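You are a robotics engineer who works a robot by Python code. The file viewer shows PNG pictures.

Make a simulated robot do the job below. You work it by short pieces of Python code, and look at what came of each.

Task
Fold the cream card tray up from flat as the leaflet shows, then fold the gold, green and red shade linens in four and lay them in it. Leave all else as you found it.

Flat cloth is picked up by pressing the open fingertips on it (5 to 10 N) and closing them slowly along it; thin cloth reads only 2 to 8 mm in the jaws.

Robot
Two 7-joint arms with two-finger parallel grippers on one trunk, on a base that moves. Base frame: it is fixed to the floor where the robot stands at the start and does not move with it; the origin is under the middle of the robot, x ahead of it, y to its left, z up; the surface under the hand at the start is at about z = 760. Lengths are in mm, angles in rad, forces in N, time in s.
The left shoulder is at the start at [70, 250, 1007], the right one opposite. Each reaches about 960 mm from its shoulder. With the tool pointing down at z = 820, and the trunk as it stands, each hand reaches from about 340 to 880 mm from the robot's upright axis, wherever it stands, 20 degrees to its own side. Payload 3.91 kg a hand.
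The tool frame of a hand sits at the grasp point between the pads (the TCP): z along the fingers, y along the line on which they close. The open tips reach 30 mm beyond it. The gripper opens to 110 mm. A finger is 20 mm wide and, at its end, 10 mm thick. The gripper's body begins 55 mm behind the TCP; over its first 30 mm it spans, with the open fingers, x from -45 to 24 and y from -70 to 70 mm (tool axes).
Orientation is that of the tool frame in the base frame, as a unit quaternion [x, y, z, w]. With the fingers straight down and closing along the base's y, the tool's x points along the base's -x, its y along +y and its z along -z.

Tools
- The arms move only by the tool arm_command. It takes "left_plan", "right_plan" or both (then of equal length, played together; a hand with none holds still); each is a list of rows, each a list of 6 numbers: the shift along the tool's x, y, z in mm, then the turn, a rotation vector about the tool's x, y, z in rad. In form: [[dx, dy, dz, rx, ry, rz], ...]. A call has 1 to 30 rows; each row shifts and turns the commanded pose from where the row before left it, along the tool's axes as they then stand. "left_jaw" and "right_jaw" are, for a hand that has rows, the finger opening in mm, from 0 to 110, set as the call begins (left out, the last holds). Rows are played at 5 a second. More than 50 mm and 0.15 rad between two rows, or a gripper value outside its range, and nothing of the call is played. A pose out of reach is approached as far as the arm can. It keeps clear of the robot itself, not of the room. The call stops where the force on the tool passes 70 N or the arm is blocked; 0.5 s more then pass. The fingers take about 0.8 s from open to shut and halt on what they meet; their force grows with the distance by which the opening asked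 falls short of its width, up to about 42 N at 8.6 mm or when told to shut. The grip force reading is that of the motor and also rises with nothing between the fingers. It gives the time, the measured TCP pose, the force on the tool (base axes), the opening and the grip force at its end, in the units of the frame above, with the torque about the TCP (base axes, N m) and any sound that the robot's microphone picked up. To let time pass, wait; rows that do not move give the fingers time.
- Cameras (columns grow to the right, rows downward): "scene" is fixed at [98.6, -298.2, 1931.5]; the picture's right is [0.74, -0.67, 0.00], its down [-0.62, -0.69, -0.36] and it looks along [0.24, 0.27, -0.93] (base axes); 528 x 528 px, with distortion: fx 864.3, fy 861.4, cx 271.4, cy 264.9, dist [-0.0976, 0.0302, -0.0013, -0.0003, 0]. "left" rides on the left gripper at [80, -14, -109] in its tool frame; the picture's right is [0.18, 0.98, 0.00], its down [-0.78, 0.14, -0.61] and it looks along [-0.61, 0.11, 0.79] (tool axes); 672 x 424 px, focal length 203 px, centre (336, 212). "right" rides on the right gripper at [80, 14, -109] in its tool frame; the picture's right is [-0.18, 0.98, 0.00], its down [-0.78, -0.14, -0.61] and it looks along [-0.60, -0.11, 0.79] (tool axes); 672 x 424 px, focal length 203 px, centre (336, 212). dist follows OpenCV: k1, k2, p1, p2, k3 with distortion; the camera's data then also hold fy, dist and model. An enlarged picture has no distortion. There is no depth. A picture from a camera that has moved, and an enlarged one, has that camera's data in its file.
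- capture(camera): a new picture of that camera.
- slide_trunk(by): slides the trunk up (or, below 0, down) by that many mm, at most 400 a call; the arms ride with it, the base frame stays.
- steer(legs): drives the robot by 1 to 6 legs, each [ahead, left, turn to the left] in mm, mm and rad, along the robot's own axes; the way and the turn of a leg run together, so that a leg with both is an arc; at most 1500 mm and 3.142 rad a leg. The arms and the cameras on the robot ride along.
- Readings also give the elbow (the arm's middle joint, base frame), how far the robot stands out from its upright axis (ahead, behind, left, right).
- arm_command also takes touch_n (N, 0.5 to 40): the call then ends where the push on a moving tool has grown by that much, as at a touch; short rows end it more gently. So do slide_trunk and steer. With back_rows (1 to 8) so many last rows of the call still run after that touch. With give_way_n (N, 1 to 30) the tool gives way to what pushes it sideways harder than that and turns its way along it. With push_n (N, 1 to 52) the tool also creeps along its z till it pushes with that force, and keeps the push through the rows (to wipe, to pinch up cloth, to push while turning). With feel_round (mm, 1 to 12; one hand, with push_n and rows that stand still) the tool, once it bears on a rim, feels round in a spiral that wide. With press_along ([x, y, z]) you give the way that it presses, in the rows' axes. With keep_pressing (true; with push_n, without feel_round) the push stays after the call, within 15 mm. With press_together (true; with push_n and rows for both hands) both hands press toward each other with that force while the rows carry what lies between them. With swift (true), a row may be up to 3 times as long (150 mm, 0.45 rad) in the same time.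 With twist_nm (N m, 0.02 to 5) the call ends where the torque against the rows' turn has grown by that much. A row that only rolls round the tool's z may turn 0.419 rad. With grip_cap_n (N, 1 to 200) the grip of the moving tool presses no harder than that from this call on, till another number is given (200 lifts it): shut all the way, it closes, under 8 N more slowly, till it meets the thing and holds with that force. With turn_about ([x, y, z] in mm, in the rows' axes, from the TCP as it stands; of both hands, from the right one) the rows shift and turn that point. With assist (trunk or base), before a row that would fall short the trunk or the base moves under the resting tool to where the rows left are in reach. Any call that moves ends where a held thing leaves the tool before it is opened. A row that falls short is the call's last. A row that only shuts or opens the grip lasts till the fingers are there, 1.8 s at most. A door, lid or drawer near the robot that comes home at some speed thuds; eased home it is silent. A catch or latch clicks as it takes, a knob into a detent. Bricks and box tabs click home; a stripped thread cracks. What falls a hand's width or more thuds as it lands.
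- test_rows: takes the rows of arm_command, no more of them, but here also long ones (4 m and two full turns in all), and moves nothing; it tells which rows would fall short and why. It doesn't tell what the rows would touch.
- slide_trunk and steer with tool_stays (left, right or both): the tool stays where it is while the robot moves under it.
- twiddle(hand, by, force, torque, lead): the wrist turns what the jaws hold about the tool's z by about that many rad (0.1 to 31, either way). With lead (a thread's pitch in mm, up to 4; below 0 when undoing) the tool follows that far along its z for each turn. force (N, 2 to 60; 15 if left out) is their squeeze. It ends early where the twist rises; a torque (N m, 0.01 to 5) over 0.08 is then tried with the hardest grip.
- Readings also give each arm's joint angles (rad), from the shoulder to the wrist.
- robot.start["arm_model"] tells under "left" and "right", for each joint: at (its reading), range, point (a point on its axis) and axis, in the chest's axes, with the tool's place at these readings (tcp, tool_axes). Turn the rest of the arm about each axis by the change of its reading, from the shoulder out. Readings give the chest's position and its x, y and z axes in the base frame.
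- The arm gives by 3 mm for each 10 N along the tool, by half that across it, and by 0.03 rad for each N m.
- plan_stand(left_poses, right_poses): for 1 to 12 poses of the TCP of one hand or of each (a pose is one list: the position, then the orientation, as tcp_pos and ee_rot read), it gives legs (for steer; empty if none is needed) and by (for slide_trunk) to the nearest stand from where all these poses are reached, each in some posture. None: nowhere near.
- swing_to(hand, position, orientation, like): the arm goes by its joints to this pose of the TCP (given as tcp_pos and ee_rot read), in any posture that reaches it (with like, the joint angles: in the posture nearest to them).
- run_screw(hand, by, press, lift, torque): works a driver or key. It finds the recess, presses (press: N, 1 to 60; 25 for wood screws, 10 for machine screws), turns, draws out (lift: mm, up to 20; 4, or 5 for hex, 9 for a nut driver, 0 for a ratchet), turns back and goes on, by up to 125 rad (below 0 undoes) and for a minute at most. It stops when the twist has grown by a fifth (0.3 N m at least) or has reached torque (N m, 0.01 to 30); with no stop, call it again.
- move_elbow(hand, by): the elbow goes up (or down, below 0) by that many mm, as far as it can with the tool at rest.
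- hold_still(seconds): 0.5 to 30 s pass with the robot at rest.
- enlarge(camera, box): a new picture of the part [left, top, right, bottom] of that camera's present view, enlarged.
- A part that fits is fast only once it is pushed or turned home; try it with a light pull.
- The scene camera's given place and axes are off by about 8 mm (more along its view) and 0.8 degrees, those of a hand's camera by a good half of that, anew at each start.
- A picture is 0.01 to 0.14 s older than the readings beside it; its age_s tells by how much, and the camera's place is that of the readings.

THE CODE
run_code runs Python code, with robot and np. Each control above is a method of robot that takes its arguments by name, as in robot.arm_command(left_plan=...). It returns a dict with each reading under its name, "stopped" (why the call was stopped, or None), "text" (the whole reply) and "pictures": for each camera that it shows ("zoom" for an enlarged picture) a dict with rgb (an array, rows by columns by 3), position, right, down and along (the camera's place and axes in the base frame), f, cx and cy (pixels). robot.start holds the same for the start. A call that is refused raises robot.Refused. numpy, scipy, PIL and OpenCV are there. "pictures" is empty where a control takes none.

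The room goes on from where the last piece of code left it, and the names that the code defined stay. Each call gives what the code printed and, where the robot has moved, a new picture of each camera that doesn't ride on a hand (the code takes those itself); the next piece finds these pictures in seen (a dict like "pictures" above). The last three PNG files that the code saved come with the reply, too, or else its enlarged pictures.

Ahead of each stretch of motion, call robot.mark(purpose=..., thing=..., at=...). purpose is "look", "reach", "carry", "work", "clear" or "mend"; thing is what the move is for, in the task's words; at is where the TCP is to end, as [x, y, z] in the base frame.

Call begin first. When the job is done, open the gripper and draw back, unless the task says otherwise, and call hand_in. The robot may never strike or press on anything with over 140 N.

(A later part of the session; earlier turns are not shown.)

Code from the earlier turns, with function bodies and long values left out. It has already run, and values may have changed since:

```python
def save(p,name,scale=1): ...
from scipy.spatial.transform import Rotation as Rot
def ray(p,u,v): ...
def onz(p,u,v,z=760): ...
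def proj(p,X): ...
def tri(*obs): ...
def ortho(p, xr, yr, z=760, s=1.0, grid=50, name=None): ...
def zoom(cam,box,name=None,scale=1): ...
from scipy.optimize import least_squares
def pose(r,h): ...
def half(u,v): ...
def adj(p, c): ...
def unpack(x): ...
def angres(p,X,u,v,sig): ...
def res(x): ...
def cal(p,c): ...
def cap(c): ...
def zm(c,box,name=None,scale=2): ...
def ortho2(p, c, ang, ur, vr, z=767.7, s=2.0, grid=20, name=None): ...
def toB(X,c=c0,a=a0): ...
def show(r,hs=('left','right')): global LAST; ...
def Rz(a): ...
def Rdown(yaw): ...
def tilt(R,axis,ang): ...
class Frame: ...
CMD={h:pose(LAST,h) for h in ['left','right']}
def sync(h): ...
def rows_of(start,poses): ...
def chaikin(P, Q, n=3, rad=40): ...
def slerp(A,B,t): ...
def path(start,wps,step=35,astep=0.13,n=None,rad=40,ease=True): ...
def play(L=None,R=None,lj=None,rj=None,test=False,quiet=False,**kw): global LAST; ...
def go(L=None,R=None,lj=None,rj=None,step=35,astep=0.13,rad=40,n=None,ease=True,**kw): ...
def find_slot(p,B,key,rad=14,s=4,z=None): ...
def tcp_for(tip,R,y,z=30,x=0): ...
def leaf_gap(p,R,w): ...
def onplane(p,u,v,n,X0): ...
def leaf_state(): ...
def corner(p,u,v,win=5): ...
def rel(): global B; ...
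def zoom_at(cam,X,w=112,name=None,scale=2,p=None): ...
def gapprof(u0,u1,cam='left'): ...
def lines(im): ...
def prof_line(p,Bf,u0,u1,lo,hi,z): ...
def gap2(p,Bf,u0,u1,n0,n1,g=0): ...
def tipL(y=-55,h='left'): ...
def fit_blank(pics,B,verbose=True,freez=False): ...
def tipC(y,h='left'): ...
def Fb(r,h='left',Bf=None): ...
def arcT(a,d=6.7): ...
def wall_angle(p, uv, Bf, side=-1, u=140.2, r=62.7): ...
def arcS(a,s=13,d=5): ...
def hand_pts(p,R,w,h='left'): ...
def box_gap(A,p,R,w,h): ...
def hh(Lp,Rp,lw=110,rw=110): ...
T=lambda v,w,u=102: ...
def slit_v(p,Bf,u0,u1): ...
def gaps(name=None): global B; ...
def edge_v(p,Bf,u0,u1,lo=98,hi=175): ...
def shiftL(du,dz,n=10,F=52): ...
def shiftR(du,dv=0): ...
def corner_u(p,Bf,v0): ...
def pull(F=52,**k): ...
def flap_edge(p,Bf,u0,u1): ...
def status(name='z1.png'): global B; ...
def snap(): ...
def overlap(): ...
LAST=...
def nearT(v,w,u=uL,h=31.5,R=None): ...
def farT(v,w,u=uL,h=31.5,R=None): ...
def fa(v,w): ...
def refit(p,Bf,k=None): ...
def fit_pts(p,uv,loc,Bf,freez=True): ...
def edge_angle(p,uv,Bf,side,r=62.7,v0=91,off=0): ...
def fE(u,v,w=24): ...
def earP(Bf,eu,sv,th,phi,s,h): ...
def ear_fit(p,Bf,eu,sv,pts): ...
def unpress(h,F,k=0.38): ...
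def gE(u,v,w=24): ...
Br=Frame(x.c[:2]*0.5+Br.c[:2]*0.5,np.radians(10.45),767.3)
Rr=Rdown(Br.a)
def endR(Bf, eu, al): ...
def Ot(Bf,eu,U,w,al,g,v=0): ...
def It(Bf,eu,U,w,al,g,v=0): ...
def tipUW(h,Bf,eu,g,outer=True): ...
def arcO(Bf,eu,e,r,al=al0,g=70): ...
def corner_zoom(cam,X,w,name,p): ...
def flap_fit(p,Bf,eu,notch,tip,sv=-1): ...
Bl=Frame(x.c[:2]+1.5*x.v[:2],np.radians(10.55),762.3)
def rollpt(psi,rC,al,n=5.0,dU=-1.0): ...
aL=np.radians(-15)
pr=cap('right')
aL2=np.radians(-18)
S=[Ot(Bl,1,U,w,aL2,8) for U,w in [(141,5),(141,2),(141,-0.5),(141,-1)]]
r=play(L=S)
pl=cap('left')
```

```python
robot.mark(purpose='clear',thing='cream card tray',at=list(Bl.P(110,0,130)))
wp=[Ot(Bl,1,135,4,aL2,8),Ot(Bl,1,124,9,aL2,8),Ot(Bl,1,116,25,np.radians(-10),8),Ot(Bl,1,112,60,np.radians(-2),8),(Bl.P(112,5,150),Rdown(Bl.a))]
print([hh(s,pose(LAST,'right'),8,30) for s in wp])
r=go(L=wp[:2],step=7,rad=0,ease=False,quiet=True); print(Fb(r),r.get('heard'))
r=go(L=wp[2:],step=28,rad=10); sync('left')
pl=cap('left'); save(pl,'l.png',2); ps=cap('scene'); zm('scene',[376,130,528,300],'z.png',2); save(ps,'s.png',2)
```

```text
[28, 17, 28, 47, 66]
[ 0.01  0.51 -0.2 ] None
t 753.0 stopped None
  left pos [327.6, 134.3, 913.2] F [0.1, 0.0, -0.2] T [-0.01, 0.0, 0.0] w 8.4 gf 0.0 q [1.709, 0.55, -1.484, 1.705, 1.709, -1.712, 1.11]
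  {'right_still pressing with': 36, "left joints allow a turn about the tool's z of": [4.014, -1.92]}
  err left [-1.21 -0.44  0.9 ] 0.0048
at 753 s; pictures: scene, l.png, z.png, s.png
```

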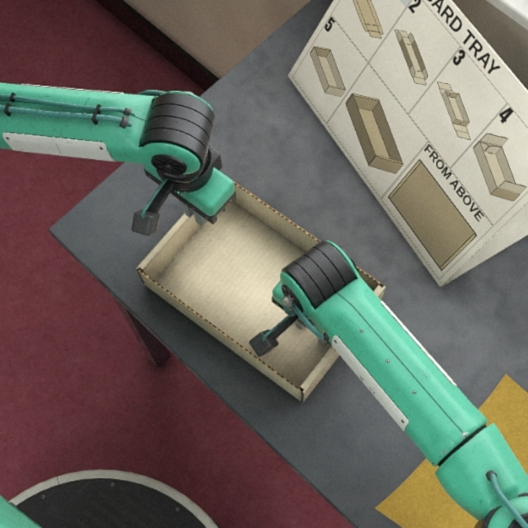

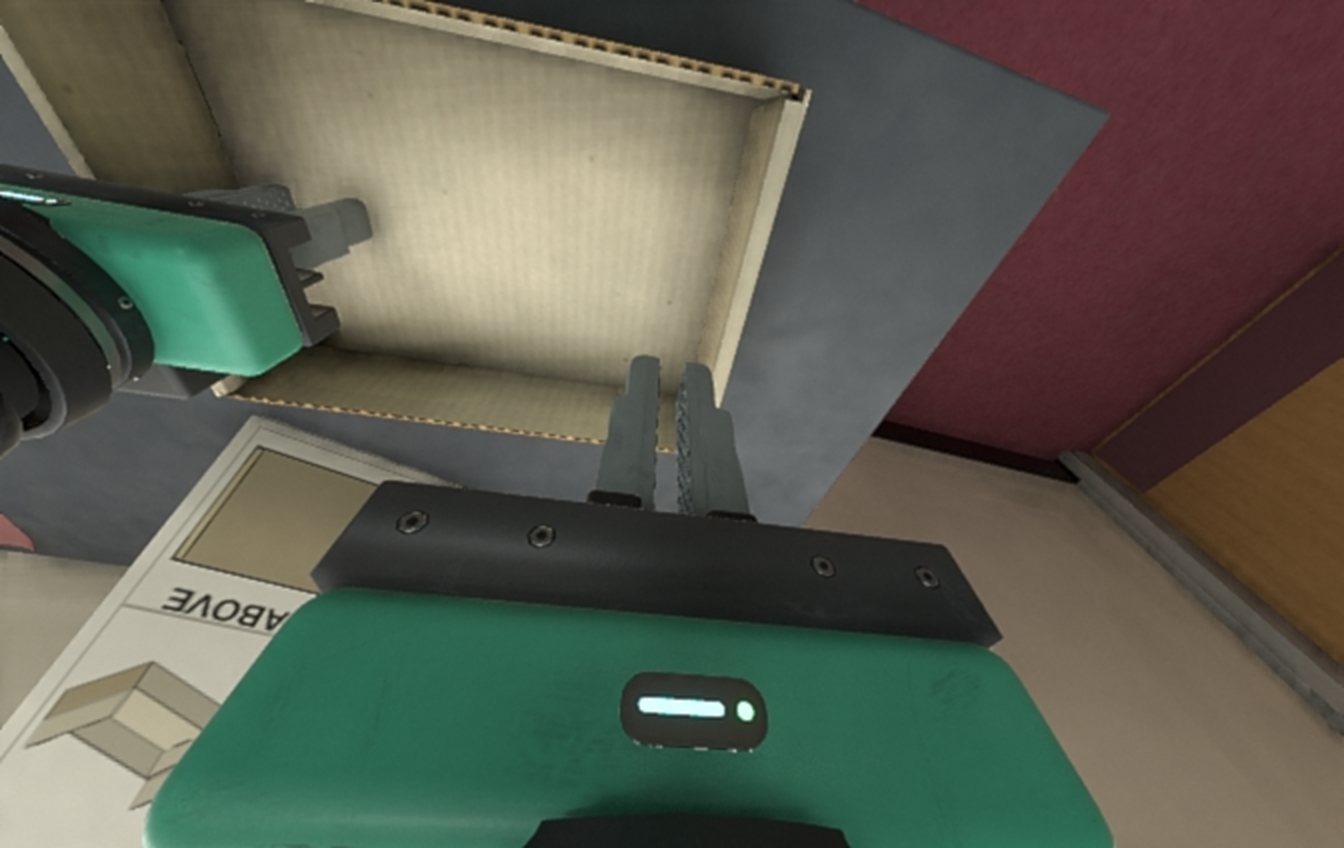

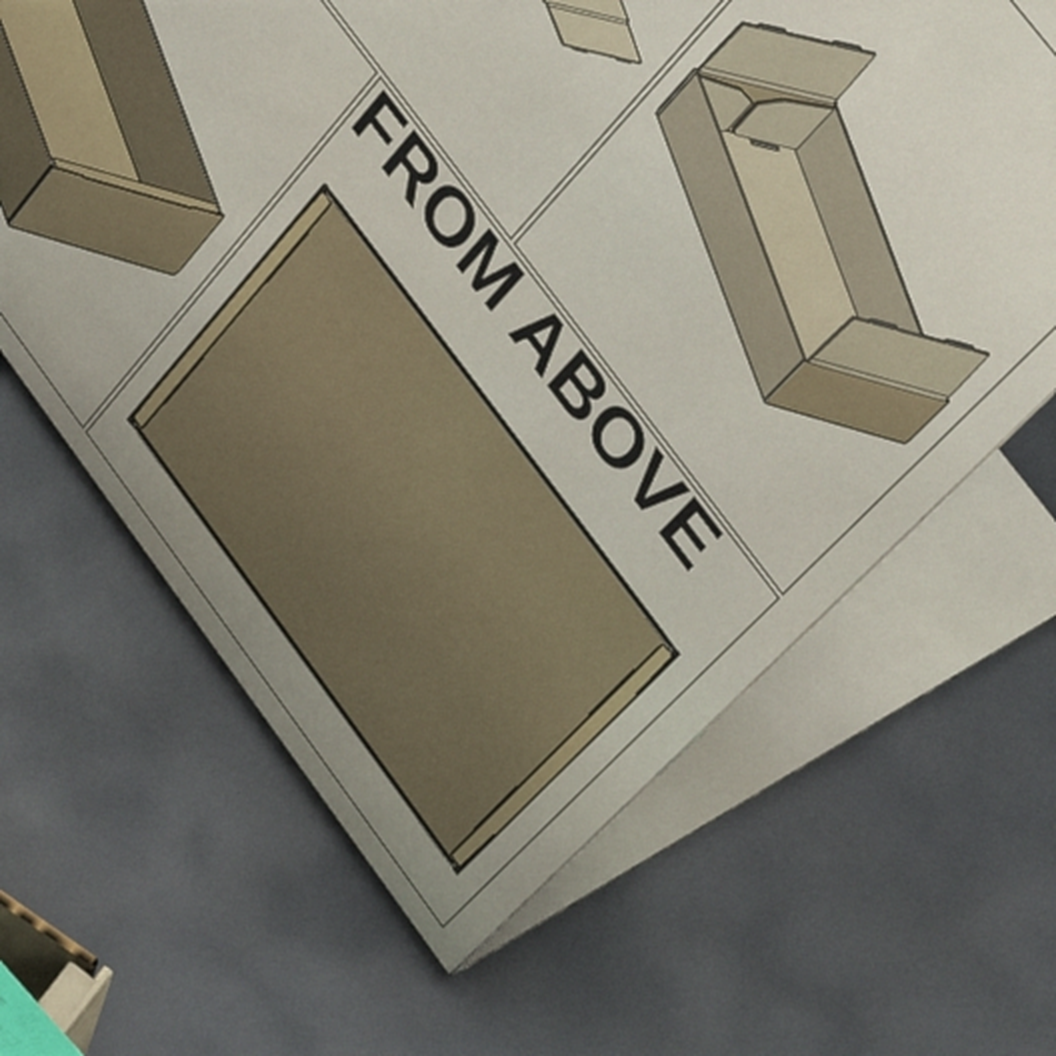

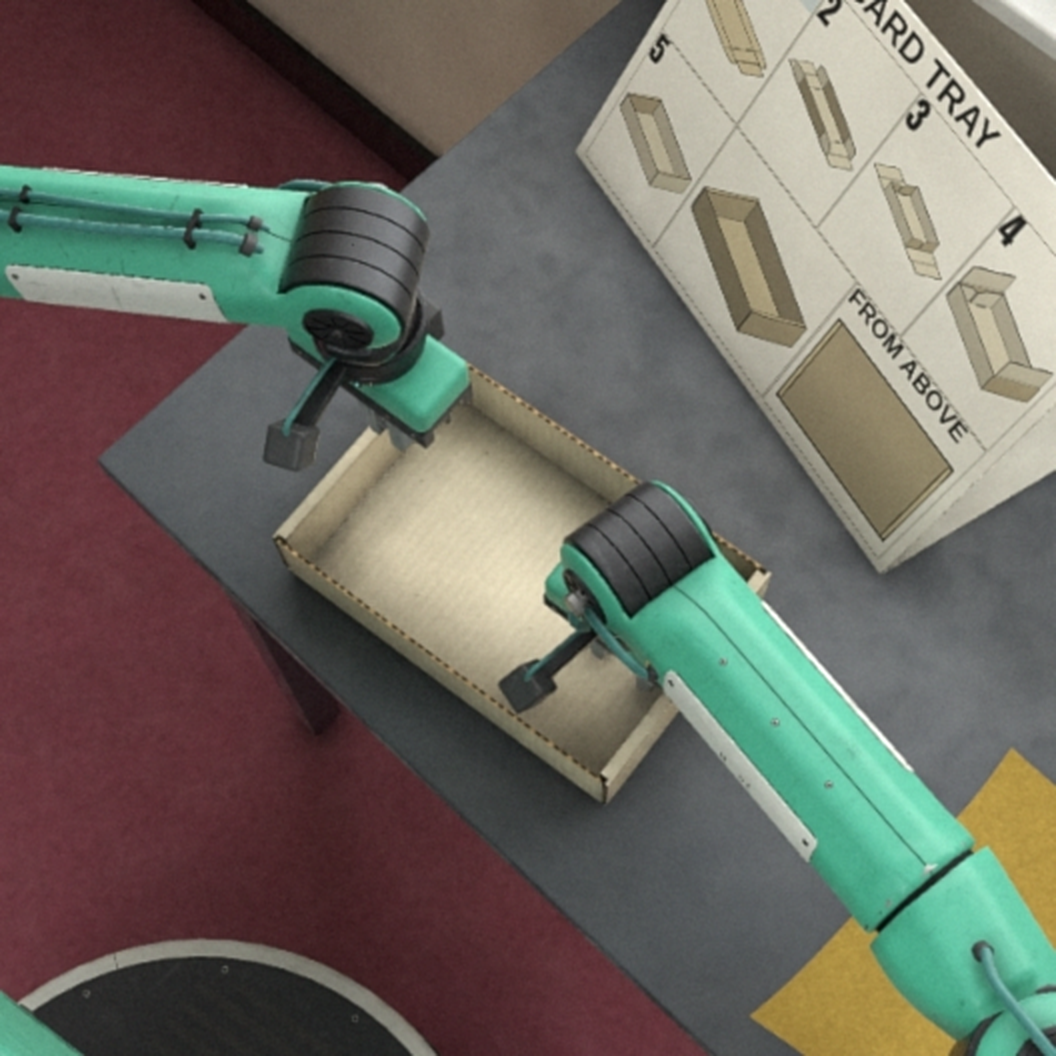

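```python
AM=robot.start['arm_model']
import json
print(json.dumps(AM['right'])[:2500])
print([j['range'] for j in AM['left']['joints']] if 'joints' in AM['left'] else AM['left'].keys())
print({k:LAST[k] for k in LAST if k.startswith(('chest','robot','stands','trunk','left_elbow','right_elbow'))})
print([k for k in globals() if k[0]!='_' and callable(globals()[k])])
```

```text
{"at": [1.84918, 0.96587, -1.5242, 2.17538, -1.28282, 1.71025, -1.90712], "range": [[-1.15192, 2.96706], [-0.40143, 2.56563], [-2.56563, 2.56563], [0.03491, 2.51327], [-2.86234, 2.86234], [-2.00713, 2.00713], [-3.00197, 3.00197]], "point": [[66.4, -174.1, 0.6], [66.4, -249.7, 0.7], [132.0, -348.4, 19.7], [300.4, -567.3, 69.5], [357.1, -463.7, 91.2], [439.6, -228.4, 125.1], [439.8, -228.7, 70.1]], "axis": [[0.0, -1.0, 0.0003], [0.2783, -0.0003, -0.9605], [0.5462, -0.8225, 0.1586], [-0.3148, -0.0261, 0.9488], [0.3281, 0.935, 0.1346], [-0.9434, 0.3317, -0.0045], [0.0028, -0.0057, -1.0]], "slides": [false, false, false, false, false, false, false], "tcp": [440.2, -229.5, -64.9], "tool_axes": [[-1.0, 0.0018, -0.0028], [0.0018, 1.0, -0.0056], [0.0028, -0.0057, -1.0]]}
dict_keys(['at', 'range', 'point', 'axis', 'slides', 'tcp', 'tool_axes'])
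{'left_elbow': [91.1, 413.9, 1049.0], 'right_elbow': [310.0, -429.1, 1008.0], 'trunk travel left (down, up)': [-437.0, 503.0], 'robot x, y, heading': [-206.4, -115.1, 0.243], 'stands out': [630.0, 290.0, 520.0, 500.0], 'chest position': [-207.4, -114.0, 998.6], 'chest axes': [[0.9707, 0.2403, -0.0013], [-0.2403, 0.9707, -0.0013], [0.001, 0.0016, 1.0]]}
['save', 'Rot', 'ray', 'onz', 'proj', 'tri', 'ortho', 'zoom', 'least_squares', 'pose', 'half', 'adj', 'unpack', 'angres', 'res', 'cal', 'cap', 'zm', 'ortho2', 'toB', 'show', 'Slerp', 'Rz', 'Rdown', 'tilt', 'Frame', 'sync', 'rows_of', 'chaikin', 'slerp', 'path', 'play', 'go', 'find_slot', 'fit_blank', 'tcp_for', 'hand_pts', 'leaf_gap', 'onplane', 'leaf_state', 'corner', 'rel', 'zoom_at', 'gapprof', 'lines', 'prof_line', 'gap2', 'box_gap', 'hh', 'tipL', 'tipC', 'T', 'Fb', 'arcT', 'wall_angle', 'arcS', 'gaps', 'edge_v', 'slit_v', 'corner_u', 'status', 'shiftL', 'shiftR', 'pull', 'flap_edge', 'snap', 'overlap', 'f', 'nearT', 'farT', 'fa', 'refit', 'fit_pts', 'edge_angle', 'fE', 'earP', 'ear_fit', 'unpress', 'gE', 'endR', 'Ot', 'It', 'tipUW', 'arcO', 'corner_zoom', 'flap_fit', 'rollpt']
at 753 s; pictures: none, as the robot has not moved
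```

```python
def fk(h,q):
    M=AM[h]; Rm=np.eye(3); t=np.zeros(3); pts=[]
    for i in range(7):
        a=np.array(M['axis'][i]); p=np.array(M['point'][i]); Ri=Rot.from_rotvec(a/np.linalg.norm(a)*(q[i]-M['at'][i])).as_matrix()
        pts.append(Rm@p+t); t=t+Rm@(p-Ri@p); Rm=Rm@Ri
    return Rm@np.array(M['tcp'])+t, Rm@np.array(M['tool_axes']).T, pts
def ik(h,p,R,base,zc=1000,q0=None):
    x,y,th=base; Rb=Rz(th); pc=Rb.T@(np.array(p)-[x,y,zc]); Rc=Rb.T@R
    q0=np.array(LAST[h+'_joint angles'] if q0 is None else q0); lo,hi=np.array(AM[h]['range']).T
    def f(q):
        a,b,_=fk(h,q); return np.concatenate([(a-pc),200*Rot.from_matrix(b.T@Rc).as_rotvec(),0.3*(q-q0)])
    s=least_squares(f,np.clip(q0,lo+0.06,hi-0.06),bounds=(lo+0.05,hi-0.05)); return s.x.round(2),round(float(np.abs(s.fun[:6]).max()),1)
for h in('left','right'):
    a,b,_=fk(h,LAST[h+'_joint angles']); print(h,np.array(LAST['chest axes']).T@a+LAST['chest position'],LAST[h+'_tcp_pos'])
print(AM['left']['range'],AM['left']['at'])
# leaflet frames: origin right front corner, e1 back, e2 left
def leafpose(c,yaw,s=110,ins=22,gam=45):
    e1=np.array([np.cos(yaw),np.sin(yaw),0]); e2=np.array([-np.sin(yaw),np.cos(yaw),0]); up=0.5*e1+[0,0,0.866]; n=np.cross(up,e2)
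    if n@e1>0: n=-n
    p=np.array([c[0],c[1],766])+s*up+ins*e2-1.5*n
    z=np.cos(np.radians(gam))*e2-np.sin(np.radians(gam))*up
    out=[]
    for sg in(1,-1):
        y=sg*n; out.append((p,np.array([np.cross(y,z),y,z]).T))
    return out
L0=((543.6,-138),np.radians(-10)); L1=((586,-131),np.radians(22.6))
for base in [(-20,-424,0),(-60,-300,0),(-80,-250,0.1),(-206,-115,0.243)]:
  for gam in (15,35,55):
    for k in(0,1):
        a=leafpose(*L0,gam=gam)[k]; b=leafpose(*L1,gam=gam)[k]
        qa,ea=ik('right',*a,base); qb,eb=ik('right',*b,base,q0=qa)
        print(base,gam,k,'camz',round(a[1][2,0],2),ea,eb,qa,qb)
```

```text
left [324.11 134.24 914.91] [327.6, 134.3, 913.2]
right [357.88 -61.02 797.67] [361.2, -60.1, 795.8]
[[-1.15192, 2.96706], [-0.40143, 2.56563], [-2.56563, 2.56563], [0.03491, 2.51327], [-2.86234, 2.86234], [-2.00713, 2.00713], [-3.00197, 3.00197]] [1.67866, 0.71611, -1.43431, 2.06106, 1.74393, -1.71514, 1.36747]
(-20, -424, 0) 15 0 camz -0.84 27.1 115.3 [ 1.27 -0.   -1.38  1.3  -1.57  0.38 -2.95] [ 1.27 -0.11 -1.27  1.21 -1.57  0.64 -2.95]
(-20, -424, 0) 15 1 camz 0.84 0.0 18.9 [ 1.31 -0.02 -1.44  1.17 -0.91  0.43 -0.45] [ 1.42 -0.35 -1.57  0.42 -0.31  1.2  -1.08]
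(-20, -424, 0) 35 0 camz -0.71 35.1 109.6 [ 1.31 -0.08 -1.27  1.2  -1.57  0.82 -2.95] [ 1.34 -0.17 -1.24  1.13 -1.57  0.96 -2.95]
(-20, -424, 0) 35 1 camz 0.71 0.0 31.4 [ 1.39 -0.13 -1.39  0.97 -1.05  0.86 -0.33] [ 1.5  -0.35 -1.57  0.47 -0.57  1.28 -0.95]
(-20, -424, 0) 55 0 camz -0.5 41.8 115.7 [ 1.36 -0.19 -1.2   1.05 -1.57  1.19 -2.95] [ 1.41 -0.24 -1.25  1.04 -1.57  1.22 -2.95]
(-20, -424, 0) 55 1 camz 0.5 0.0 45.3 [ 1.49 -0.33 -1.37  0.6  -1.09  1.3  -0.4 ] [ 1.56 -0.35 -1.57  0.53 -0.81  1.37 -0.88]
(-60, -300, 0) 15 0 camz -0.84 41.5 114.4 [ 1.23  0.24 -1.3   1.47 -1.57  0.47 -2.95] [ 1.17  0.07 -1.06  1.33 -1.57  0.88 -2.95]
(-60, -300, 0) 15 1 camz 0.84 0.0 5.8 [ 1.27  0.22 -1.35  1.28 -0.84  0.58 -0.56] [ 1.42 -0.35 -1.26  0.1  -0.61  1.59 -1.15]
(-60, -300, 0) 35 0 camz -0.71 44.4 110.6 [ 1.25  0.15 -1.17  1.37 -1.57  0.93 -2.95] [ 1.25  0.01 -1.05  1.24 -1.57  1.19 -2.95]
(-60, -300, 0) 35 1 camz 0.71 0.0 18.1 [ 1.4   0.12 -1.4   1.1  -0.94  0.94 -0.43] [ 1.51 -0.35 -1.57  0.16 -0.57  1.64 -1.11]
(-60, -300, 0) 55 0 camz -0.5 53.8 137.4 [ 1.31  0.04 -1.11  1.22 -1.57  1.31 -2.95] [ 1.33 -0.06 -1.08  1.15 -1.57  1.44 -2.95]
(-60, -300, 0) 55 1 camz 0.5 0.0 29.8 [ 1.49 -0.04 -1.42  0.83 -1.    1.33 -0.44] [ 1.57 -0.35 -1.57  0.26 -0.84  1.69 -1.08]
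(-80, -250, 0.1) 15 0 camz -0.84 44.4 103.3 [ 1.17  0.46 -1.2   1.58 -1.57  0.52 -2.95] [ 1.07  0.21 -0.85  1.4  -1.57  1.06 -2.95]
(-80, -250, 0.1) 15 1 camz 0.84 0.0 0.0 [ 1.27  0.45 -1.35  1.38 -0.76  0.59 -0.61] [ 1.36 -0.01 -1.25  0.47 -0.61  1.53 -1.07]
(-80, -250, 0.1) 35 0 camz -0.71 44.5 122.1 [ 1.19  0.35 -1.06  1.48 -1.57  1.   -2.95] [ 1.16  0.15 -0.85  1.3  -1.57  1.38 -2.95]
(-80, -250, 0.1) 35 1 camz 0.71 0.0 5.7 [ 1.41  0.37 -1.42  1.23 -0.87  0.93 -0.46] [ 1.5  -0.22 -1.42  0.1  -0.72  1.79 -1.16]
(-80, -250, 0.1) 55 0 camz -0.5 56.4 144.8 [ 1.25  0.23 -1.    1.32 -1.57  1.4  -2.95] [ 1.25  0.08 -0.9   1.2  -1.57  1.63 -2.95]
(-80, -250, 0.1) 55 1 camz 0.5 0.0 17.4 [ 1.51  0.22 -1.46  1.   -0.95  1.31 -0.43] [ 1.57 -0.27 -1.62  0.1  -0.82  1.86 -1.19]
(-206, -115, 0.243) 15 0 camz -0.84 81.0 144.1 [ 1.03  0.73 -0.88  1.52 -1.57  0.7  -2.95] [ 0.96  0.33 -0.3   1.23 -1.57  1.47 -2.95]
(-206, -115, 0.243) 15 1 camz 0.84 0.0 23.9 [ 1.23  0.68 -1.18  1.06 -0.6   0.98 -0.85] [ 1.44  0.19 -1.48  0.1  -0.36  1.79 -1.24]
(-206, -115, 0.243) 35 0 camz -0.71 71.5 165.3 [ 1.12  0.64 -0.83  1.4  -1.57  1.14 -2.95] [ 1.08  0.33 -0.42  1.15 -1.57  1.68 -2.95]
(-206, -115, 0.243) 35 1 camz 0.71 0.0 34.1 [ 1.39  0.58 -1.3   0.88 -0.78  1.28 -0.74] [ 1.53  0.15 -1.77  0.1  -0.42  1.84 -1.3 ]
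(-206, -115, 0.243) 55 0 camz -0.5 95.8 181.6 [ 1.22  0.55 -0.85  1.27 -1.57  1.48 -2.95] [ 1.18  0.33 -0.55  1.09 -1.57  1.87 -2.95]
(-206, -115, 0.243) 55 1 camz 0.5 0.0 41.6 [ 1.5   0.4  -1.36  0.59 -0.98  1.62 -0.76] [ 1.58  0.09 -1.63  0.1  -0.89  1.89 -1.37]
at 753 s; pictures: none, as the robot has not moved
```

```python
base=(-206.4,-115.1,0.243)
ps=cap('scene')
cR=onz(ps,*half(881,573),765); cL=onz(ps,*half(576,152),765); print(cR,cL,np.degrees(np.arctan2(-(cL-cR)[0],(cL-cR)[1])))
p00=cal(robot.start['pictures']['scene'],'scene') if 'scene' in robot.start['pictures'] else None
save(p00,'s0.png',2)
for s_ in (90,120,150):
  for gam in (5,-5,-15):
    a=leafpose(*L0,s=s_,gam=gam)[1]; b=leafpose(*L1,s=s_,gam=gam)[1]
    qa,ea=ik('right',*a,base); qb,eb=ik('right',*b,base,q0=qa); print(s_,gam,ea,eb,qb, 'wrist z',(b[0]-190*b[1][:,2])[2].round())
```

```text
[ 542.54 -135.47  765.  ] [616.17 276.43 765.  ] -10.134723178064968
90 5 0.0 14.9 [ 1.38  0.2  -1.37  0.1  -0.31  1.77 -1.24] wrist z 858.0
90 -5 0.0 9.6 [ 1.33  0.2  -1.2   0.1  -0.32  1.74 -1.24] wrist z 829.0
90 -15 0.0 4.2 [ 1.27  0.19 -0.91  0.1  -0.43  1.72 -1.23] wrist z 801.0
120 5 0.0 20.2 [ 1.41  0.19 -1.38  0.1  -0.3   1.75 -1.21] wrist z 884.0
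120 -5 0.0 14.2 [ 1.36  0.19 -1.24  0.1  -0.27  1.72 -1.2 ] wrist z 855.0
120 -15 0.0 8.2 [ 1.32  0.19 -1.03  0.1  -0.32  1.69 -1.2 ] wrist z 827.0
150 5 0.0 26.1 [ 1.45  0.19 -1.37  0.1  -0.29  1.72 -1.17] wrist z 909.0
150 -5 0.0 19.4 [ 1.4   0.19 -1.24  0.1  -0.26  1.69 -1.17] wrist z 881.0
150 -15 0.0 12.8 [ 1.36  0.18 -1.14  0.1  -0.2   1.65 -1.17] wrist z 853.0
at 753 s; pictures: s0.png
```

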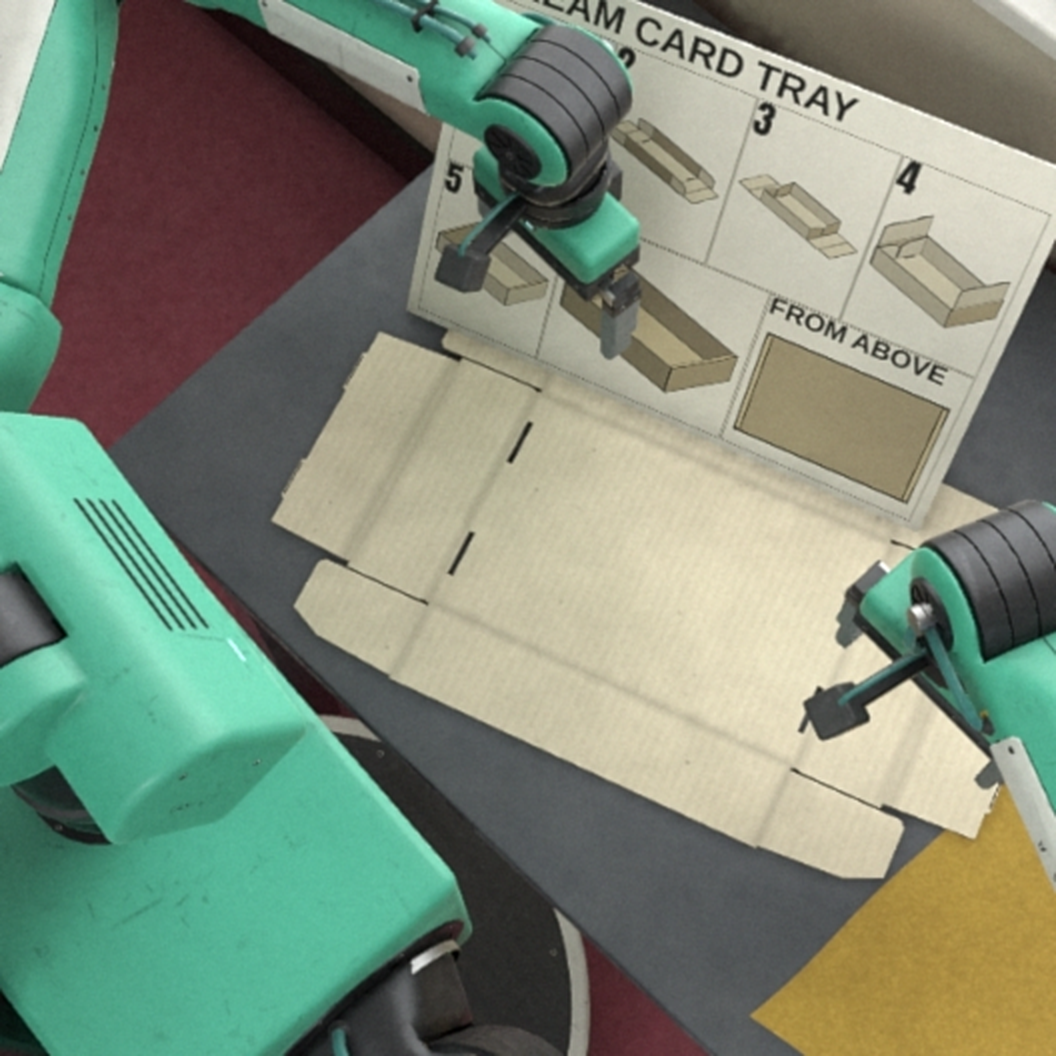

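```python
oL=onz(p00,*half(408,312),765); oR=onz(p00,*half(921,527),765); print(oL,oR,np.degrees(np.arctan2(-(oL-oR)[0],(oL-oR)[1])))
A=(-95,-185,0.15)
for s_,gam in [(110,20),(110,10)]:
    a=leafpose(*L0,s=s_,gam=gam)[1]; b=leafpose(*L1,s=s_,gam=gam)[1]
    qa,ea=ik('right',*a,A); qb,eb=ik('right',*b,A,q0=qa); print(ea,eb,qa,qb)
def leg_to(tgt):
    x,y,th=LAST['robot x, y, heading']; dth=tgt[2]-th; d=Rz(th).T@np.array([tgt[0]-x,tgt[1]-y,0])
    if abs(dth)>1e-4:
        V=np.array([[np.sin(dth),-(1-np.cos(dth))],[1-np.cos(dth),np.sin(dth)]])/dth; d=np.linalg.solve(V,d[:2])
    return [float(d[0]),float(d[1]),float(dth)]
unpress('right',35,0.48)
p0=pose(LAST,'right')[0]
robot.mark(purpose='clear',thing='cream card tray',at=list(p0+[0,-15,115]))
r=go(R=[(p0+[0,0,12],Rr),(p0+[0,0,75],Rr),(p0+[0,-15,115],Rr)],step=28,rad=10); sync('right')
print(leg_to(A))
robot.mark(purpose='reach',thing='leaflet',at=list(leafpose(*L0,s=110,gam=15)[1][0]))
r=robot.steer(legs=[leg_to(A)]); show(r); sync('left'); sync('right'); print(r['robot x, y, heading'])
```

```text
[424.12 254.58 765.  ] [ 589.8  -129.86  765.  ] 23.31424843305257
0.0 0.0 [ 1.3   0.62 -1.36  1.41 -0.7   0.73 -0.64] [ 1.38  0.18 -1.31  0.6  -0.59  1.59 -1.05]
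0.0 0.0 [ 1.19  0.64 -1.27  1.47 -0.63  0.59 -0.75] [ 1.3   0.24 -1.23  0.71 -0.52  1.47 -1.05]
t 755.2 stopped None
  right pos [360.4, -80.4, 910.9] F [0.2, -0.3, -0.7] T [0.04, 0.03, 0.01] w 30.0 gf 0.0 q [1.747, 0.552, -1.524, 1.772, -1.398, 1.677, -1.848]
  {"right joints allow a turn about the tool's z of": [5.236, -1.047]}
  err right [-0.8 -5.3  0.1] 0.0028
[95.64354451223076, -90.33689089357335, -0.093]
t 756.8 stopped None
  left pos [461.2, 15.5, 911.3] F [0.6, -0.5, 0.1] T [0.06, 0.08, 0.02] w 8.4 gf 0.0 q [1.71, 0.55, -1.484, 1.709, 1.709, -1.712, 1.114]
  right pos [472.7, -200.3, 909.8] F [0.1, -0.5, -1.0] T [0.07, 0.01, 0.01] w 30.0 gf 0.0 q [1.747, 0.552, -1.525, 1.772, -1.4, 1.676, -1.847]
[-97.2, -181.4, 0.147]
at 757 s; pictures: scene
```

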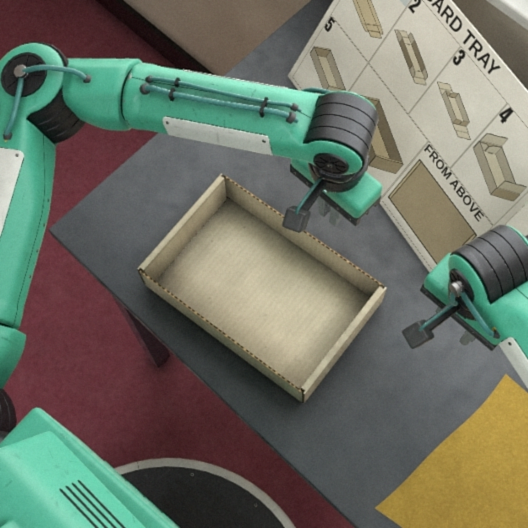

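```python
L0=((542.5,-135.5),np.radians(-10.1)); L1=((589,-130),np.radians(23.0))
def lframe(L):
    c,yaw=L; e1=np.array([np.cos(yaw),np.sin(yaw),0]); e2=np.array([-np.sin(yaw),np.cos(yaw),0]); return np.array([c[0],c[1],766.]),e1,e2
G=leafpose(*L0,s=110,ins=12,gam=15)[1]
pre=(G[0]-G[1][:,2]*75,G[1])
wp=[(np.array([520,-245,915.]),slerp(CMD['right'][1],G[1],0.5)),(G[0]-G[1][:,2]*100+[-10,0,5],slerp(CMD['right'][1],G[1],0.92)),pre]
S=path(CMD['right'],wp,astep=0.145,rad=25)
o,e1,e2=lframe(L0)
print(len(S),[(int(((hand_pts(*s,50,'right')-o)@e2).max()),int(hand_pts(*s,50,'right')[:,2].min())) for s in S])
t=go(R=wp,astep=0.145,rad=25,test=True)
r=go(R=wp,rj=50,astep=0.145,rad=25)
pr=cap('right'); save(pr,'r.png',2)
```

```text
18 [(0, 879), (-10, 878), (-21, 877), (-27, 877), (-34, 877), (-43, 878), (-52, 879), (-60, 880), (-61, 881), (-61, 882), (-60, 880), (-58, 876), (-56, 872), (-54, 861), (-52, 848), (-47, 836), (-36, 822), (-28, 816)]
every row is in reach
t 761.6 stopped None
  right pos [596.2, -206.0, 878.2] F [0.0, -0.2, -2.3] T [0.31, 0.01, 0.02] w 50.0 gf 0.1 q [1.295, 0.826, -1.354, 1.543, -0.543, 0.712, -0.757]
  {"right joints allow a turn about the tool's z of": [4.712, -2.618]}
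  err right [-0.68  0.58  0.88] 0.0019
at 762 s; pictures: scene, r.png
```

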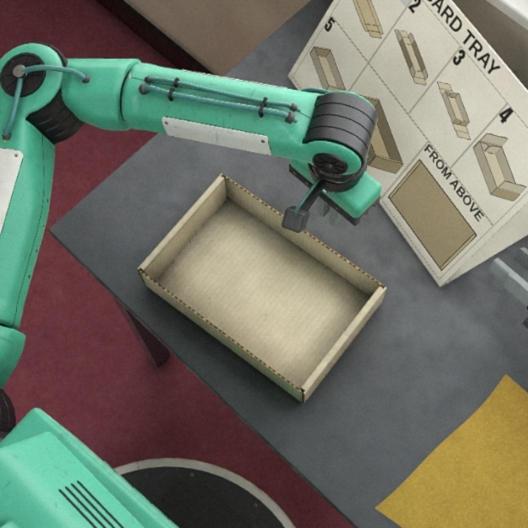

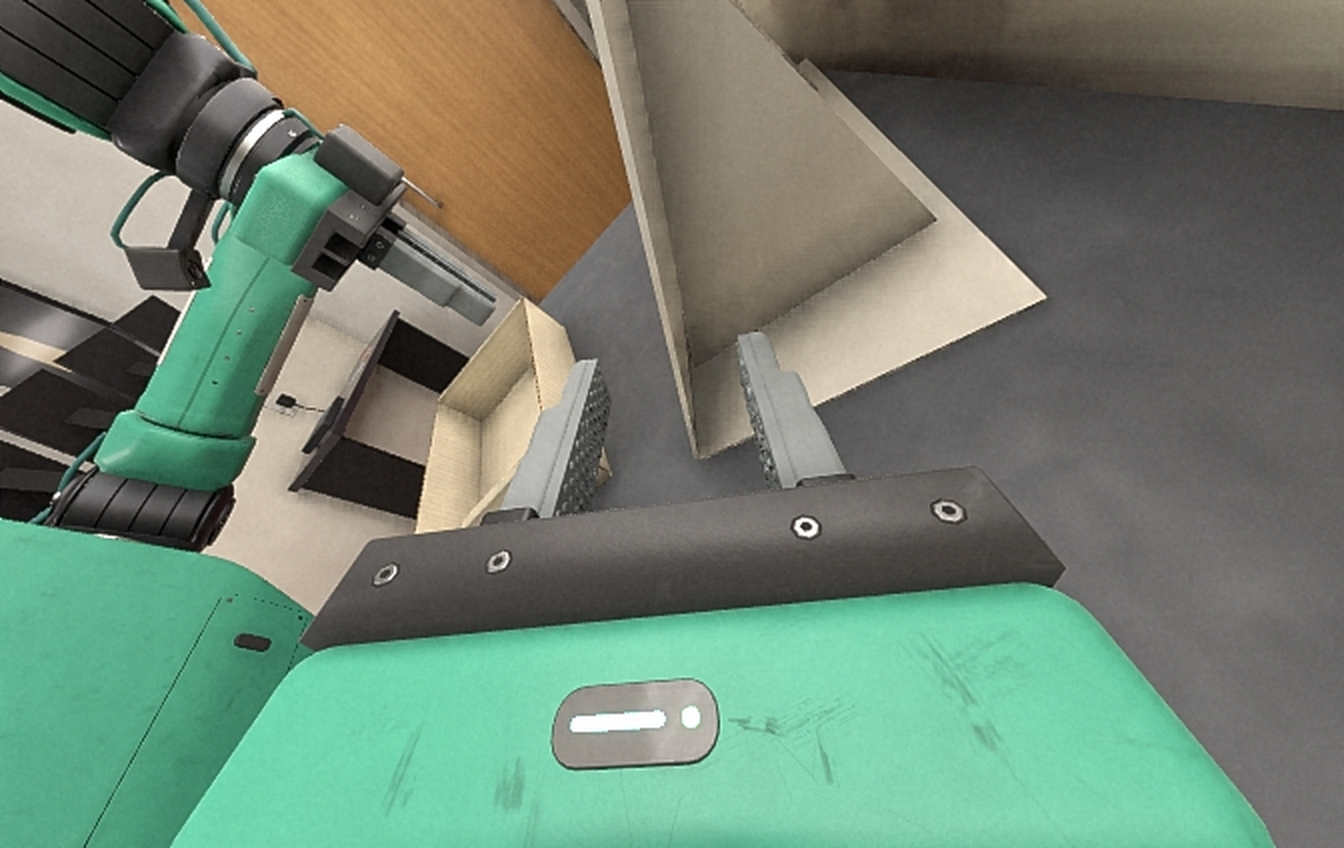

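```python
for n,q in [('foot rear',(1047,297)),('foot front',(698,459)),('wedge rear',(937,219)),('wedge front',(693,368)),('foot rear left',(805,60))]:
    X=onz(pr,*half(*q),767.5); print(n,X.round(1),((X-o)@e1).round(1),((X-o)@e2).round(1))
p,R=pose(LAST,'right')
for q in [(585,0),(598,0),(633,205),(643,200),(670,350),(677,348)]:
    oo,d=ray(pr,*half(*q)); t_=((o-oo)@e2)/(d@e2); X=oo+d*t_; print(q,((X-p)@R).round(1))
```

```text
foot rear [ 731.3 -165.9  767.5] 191.2 3.2
foot front [ 542.2 -131.5  767.5] -1.0 3.8
wedge rear [735.8 -81.2 767.5] 180.8 87.3
wedge front [560.6 -50.1 767.5] 2.8 87.2
foot rear left [802.3 251.9 767.5] 187.8 427.0
(585, 0) [102.   -3.1  34.7]
(598, 0) [101.5  -0.   34.9]
(633, 205) [55.2 -3.6 47.3]
(643, 200) [56.1  0.1 47.1]
(670, 350) [-9.  -2.8 64.5]
(677, 348) [-8.5  0.5 64.4]
at 762 s; pictures: none, as the robot has not moved
```

```python
sync('right'); p,R=CMD['right']
Gp=(p+R@[0,-1.5,84],R)
def moved(P,La,Lb,f):
    ca,ya=La; cb,yb=Lb; dy=yb-ya; Rm=Rz(dy)[:2,:2]
    piv=np.linalg.solve(np.eye(2)-Rm,np.array(cb)-Rm@np.array(ca)); piv=np.append(piv,0)
    return (piv+Rz(dy*f)@(P[0]-piv),Rz(dy*f)@P[1])
fs=np.linspace(0,1,15)[1:]; fs=0.5-0.5*np.cos(np.pi*fs); fs=0.5*fs+0.5*np.linspace(0,1,15)[1:]
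S=[moved(Gp,L0,L1,f) for f in fs]
t=go(R=[Gp]+S,rad=0,test=True)
r=go(R=[Gp],step=22); 
robot.mark(purpose='carry',thing='leaflet',at=list(S[-1][0]))
r=play(R=[Gp]*3,rj=0)
if 1.0<r['right_grip_width']<6:
    r=play(R=S)
pr=cap('right'); save(pr,'r.png',2); ps=cap('scene'); save(ps,'s.png',2)
```

```text
every row is in reach
t 763.1 stopped None
  right pos [597.7, -124.1, 860.2] F [0.1, -0.3, -2.3] T [0.34, 0.0, 0.01] w 50.0 gf 0.1 q [1.286, 0.661, -1.389, 1.482, -0.6, 0.607, -0.731]
  {"right joints allow a turn about the tool's z of": [4.712, -2.618]}
  err right [-0.66 -0.12  0.05] 0.0027
t 764.3 stopped None
  right pos [597.7, -123.8, 859.8] F [0.5, -0.9, -1.5] T [-0.2, 0.17, 0.17] w 2.8 gf 42.0 q [1.285, 0.661, -1.389, 1.482, -0.599, 0.607, -0.731]
  {'left_mean force': [0.33, -0.03, 0.01], 'right_mean force': [0.2, -0.41, -2.16], "right joints allow a turn about the tool's z of": [4.712, -2.618]}
  err right [-0.66  0.18 -0.35] 0.0039
t 767.4 stopped None
  right pos [629.5, -89.6, 861.3] F [0.6, -1.0, 3.3] T [-0.03, 0.03, 0.07] w 2.8 gf 42.4 q [1.354, 0.241, -1.321, 0.695, -0.506, 1.517, -1.065]
  {"right joints allow a turn about the tool's z of": [4.363, -1.92]}
  err right [0.   0.24 1.15] 0.0031
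at 767 s; pictures: scene, r.png, s.png
```

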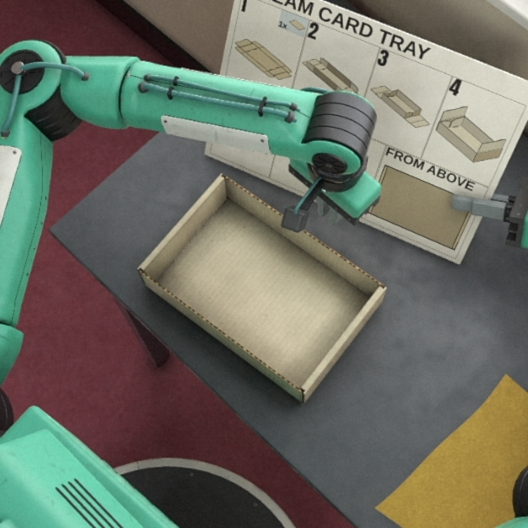

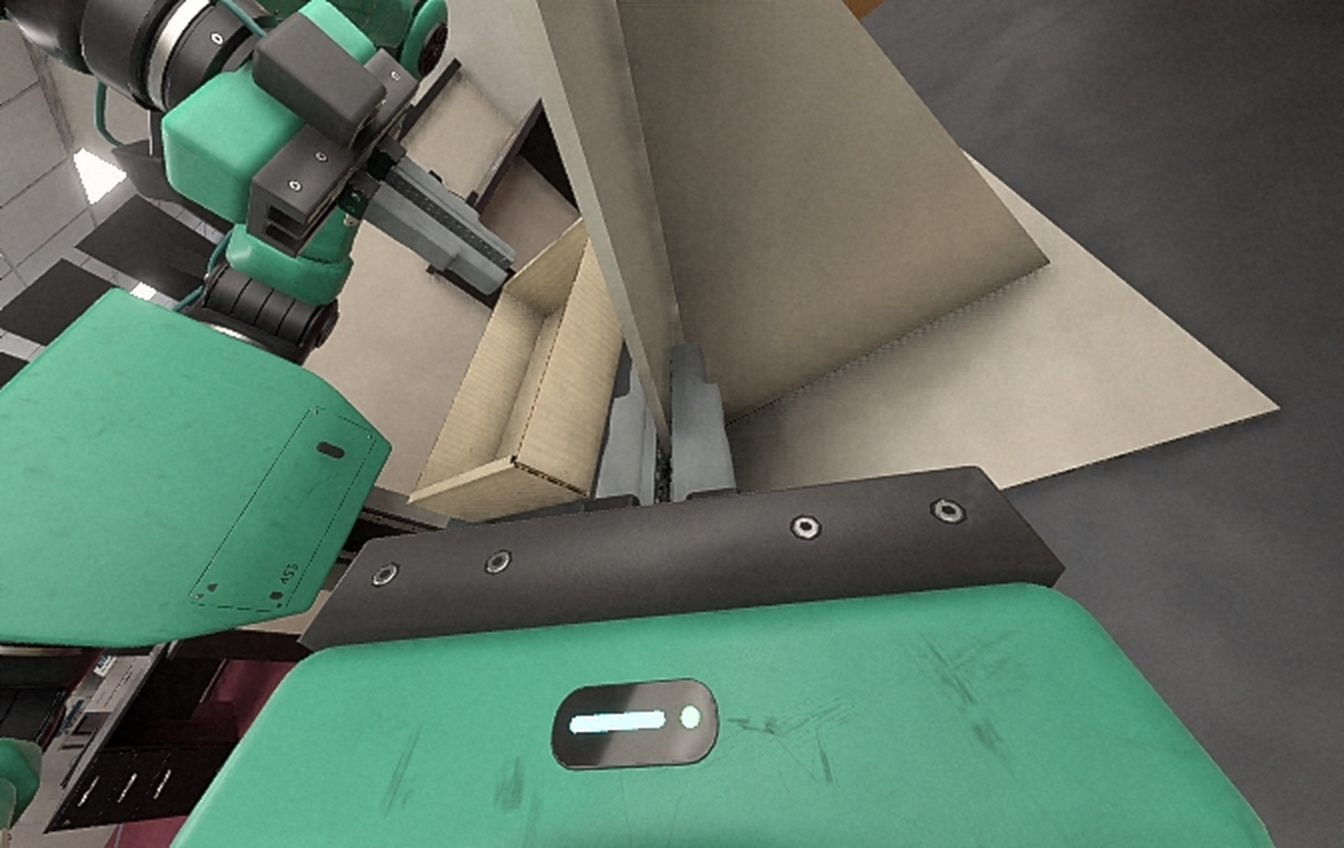

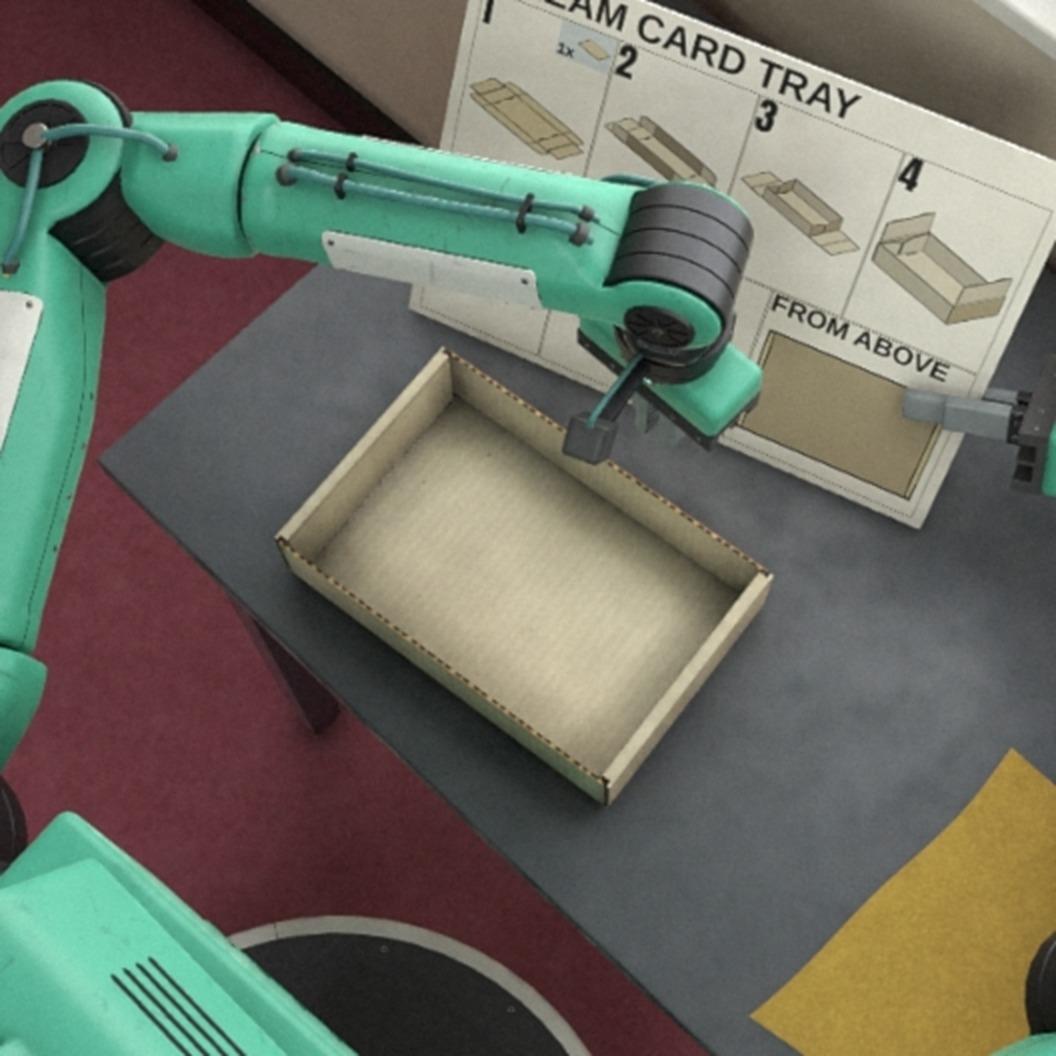

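```python
gNL=onz(ps,*half(751,1016),766); gFL=onz(ps,*half(1012,748),766); print(gNL,gFL,np.linalg.norm(gFL-gNL),np.degrees(np.arctan2(*(gFL-gNL)[[1,0]])))
bx,by,bth=LAST['robot x, y, heading']
def rel_base(ahead,left,z): return np.array([bx,by,0])+Rz(bth)@[ahead,left,z]
Rc=Rdown(bth-np.pi/2)
p,R=CMD['right']
w0=[(p-R[:,2]*78,R)]
wR=[(p-R[:,2]*78,R),(np.array([590,-215,915.]),slerp(R,Rc,0.35)),(rel_base(540,-108,935),Rc)]
wL=[(rel_base(540,108,935),Rc)]
S=path(CMD['right'],wR,astep=0.145,rad=25); o,e1,e2=lframe(L1)
def leafclear(s,w,h):
    P=hand_pts(*s,w,h)-o; a=P@e1; b=P@e2; z=P[:,2]; d=np.maximum(np.maximum(-b,b-418),np.abs(-0.866*a+0.5*z)*((-0.866*a+0.5*z)>0)); return int(d.min())
SL=path(CMD['left'],wL,n=len(S))
print([leafclear(s,45,'right') for s in S]); print([leafclear(s,55,'left') for s in SL]); print([hh(a,b,55,55) for a,b in zip(SL,S)])
t=go(L=wL,R=wR,astep=0.145,rad=25,test=True)
Gs=(-140,-424,0.0)
for h,y in(('left',-320),('right',-530)):
    for x,z,tl in [(395,800,0),(430,930,0),(300,800,0.7),(480,800,-0.7)]:
        print(h,x,ik(h,[x,y,z],tilt(Rdown(-np.pi/2),[0,1,0],-tl),Gs,q0=[1.5,0.5,-1.5,1.8,1.5,-1.6,-0.3] if h=='left' else [1.6,0.5,-1.6,1.8,-1.5,1.5,-0.3]))
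```

```text
[ 257.13 -298.64  766.  ] [ 518.37 -288.16  766.  ] 261.44460100424527 2.298639521521776
[0, 0, 24, 34, 45, 62, 80, 88, 110, 131, 151, 168, 176]
[93, 94, 95, 96, 98, 101, 104, 107, 112, 116, 120, 123, 125]
[120, 146, 164, 163, 164, 166, 165, 165, 149, 120, 96, 74, 64]
every row is in reach
left 395 (array([ 1.49,  0.58, -1.5 ,  1.87,  1.52, -1.61, -0.29]), 0.0)
left 430 (array([ 1.67,  0.52, -1.39,  1.7 ,  1.69, -1.78, -0.37]), 0.0)
left 300 (array([ 1.41,  0.62, -1.62,  2.46,  0.69, -1.76,  0.21]), 0.0)
left 480 (array([ 1.55,  0.27, -1.7 ,  1.01,  2.12, -1.96, -0.77]), 0.0)
right 395 (array([ 1.6 ,  0.59, -1.64,  1.87, -1.56,  1.51, -0.29]), 0.0)
right 430 (array([ 1.77,  0.54, -1.53,  1.71, -1.38,  1.69, -0.39]), 0.0)
right 300 (array([ 1.58,  0.61, -1.79,  2.46, -2.4 ,  1.65,  0.32]), 0.3)
right 480 (array([ 1.55,  0.27, -1.7 ,  1.01, -1.03,  1.96, -0.77]), 0.0)
at 767 s; pictures: scene
```

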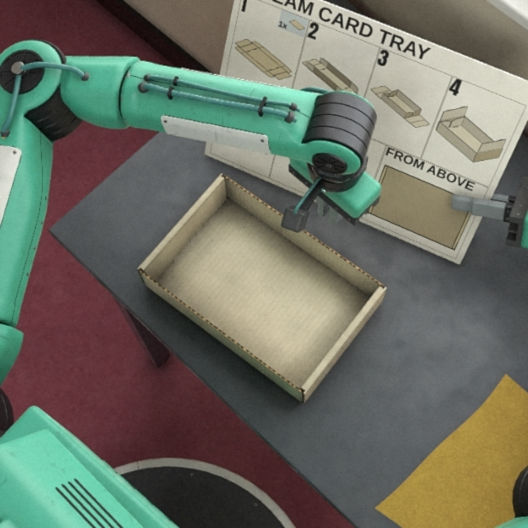

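```python
wR=[(p-R[:,2]*78,R),(np.array([595,-215,915.]),slerp(R,Rc,0.35)),(rel_base(585,-108,935),Rc)]
wL=[(rel_base(585,108,935),Rc)]
robot.mark(purpose='clear',thing='leaflet',at=list(wR[-1][0]))
r=play(R=[(p,R)],rj=40,quiet=True)
SL=path(CMD['left'],wL,n=13); print([leafclear(s,55,'left') for s in SL])
r=go(L=wL,R=wR,lj=52,rj=52,astep=0.145,rad=25)
ps=cap('scene'); save(ps,'s.png',2)
Gs=(-198,-448,0.04)
robot.mark(purpose='reach',thing='gold linen',at=[392,-424,935])
r=robot.steer(legs=[leg_to(Gs)]); show(r); sync('left'); sync('right'); print(r['robot x, y, heading'])
pl=cap('left'); pr=cap('right'); save(pl,'l.png',2); save(pr,'r.png',2)
```

```text
[91, 89, 87, 85, 84, 83, 83, 84, 85, 86, 87, 87, 87]
t 772.6 stopped None
  left pos [463.0, 13.8, 936.8] F [0.2, -0.2, -0.2] T [0.03, 0.02, 0.01] w 51.8 gf 0.1 q [1.693, 0.532, -1.414, 1.684, 1.702, -1.775, -0.394]
  right pos [497.1, -202.5, 935.9] F [-0.1, -0.3, -0.7] T [0.04, -0.01, 0.01] w 51.8 gf 0.0 q [1.93, 0.529, -1.738, 1.684, -1.269, 1.557, -0.44]
  {"left joints allow a turn about the tool's z of": [2.443, -3.491], "right joints allow a turn about the tool's z of": [3.84, -2.618]}
  err left [-2.28  2.02  1.8 ] 0.0057
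  err right [-0.03 -0.64  0.9 ] 0.0063
t 774.9 stopped None
  left pos [382.4, -313.1, 936.9] F [0.0, -0.3, -0.1] T [0.03, -0.01, 0.0] w 51.8 gf 0.2 q [1.693, 0.531, -1.415, 1.684, 1.7, -1.775, -0.394]
  right pos [391.6, -531.8, 935.5] F [0.0, -0.6, -0.7] T [0.07, 0.0, 0.01] w 51.8 gf 0.0 q [1.929, 0.529, -1.737, 1.684, -1.269, 1.555, -0.44]
[-195.0, -446.9, 0.036]
at 775 s; pictures: scene, s.png, l.png, r.png
```

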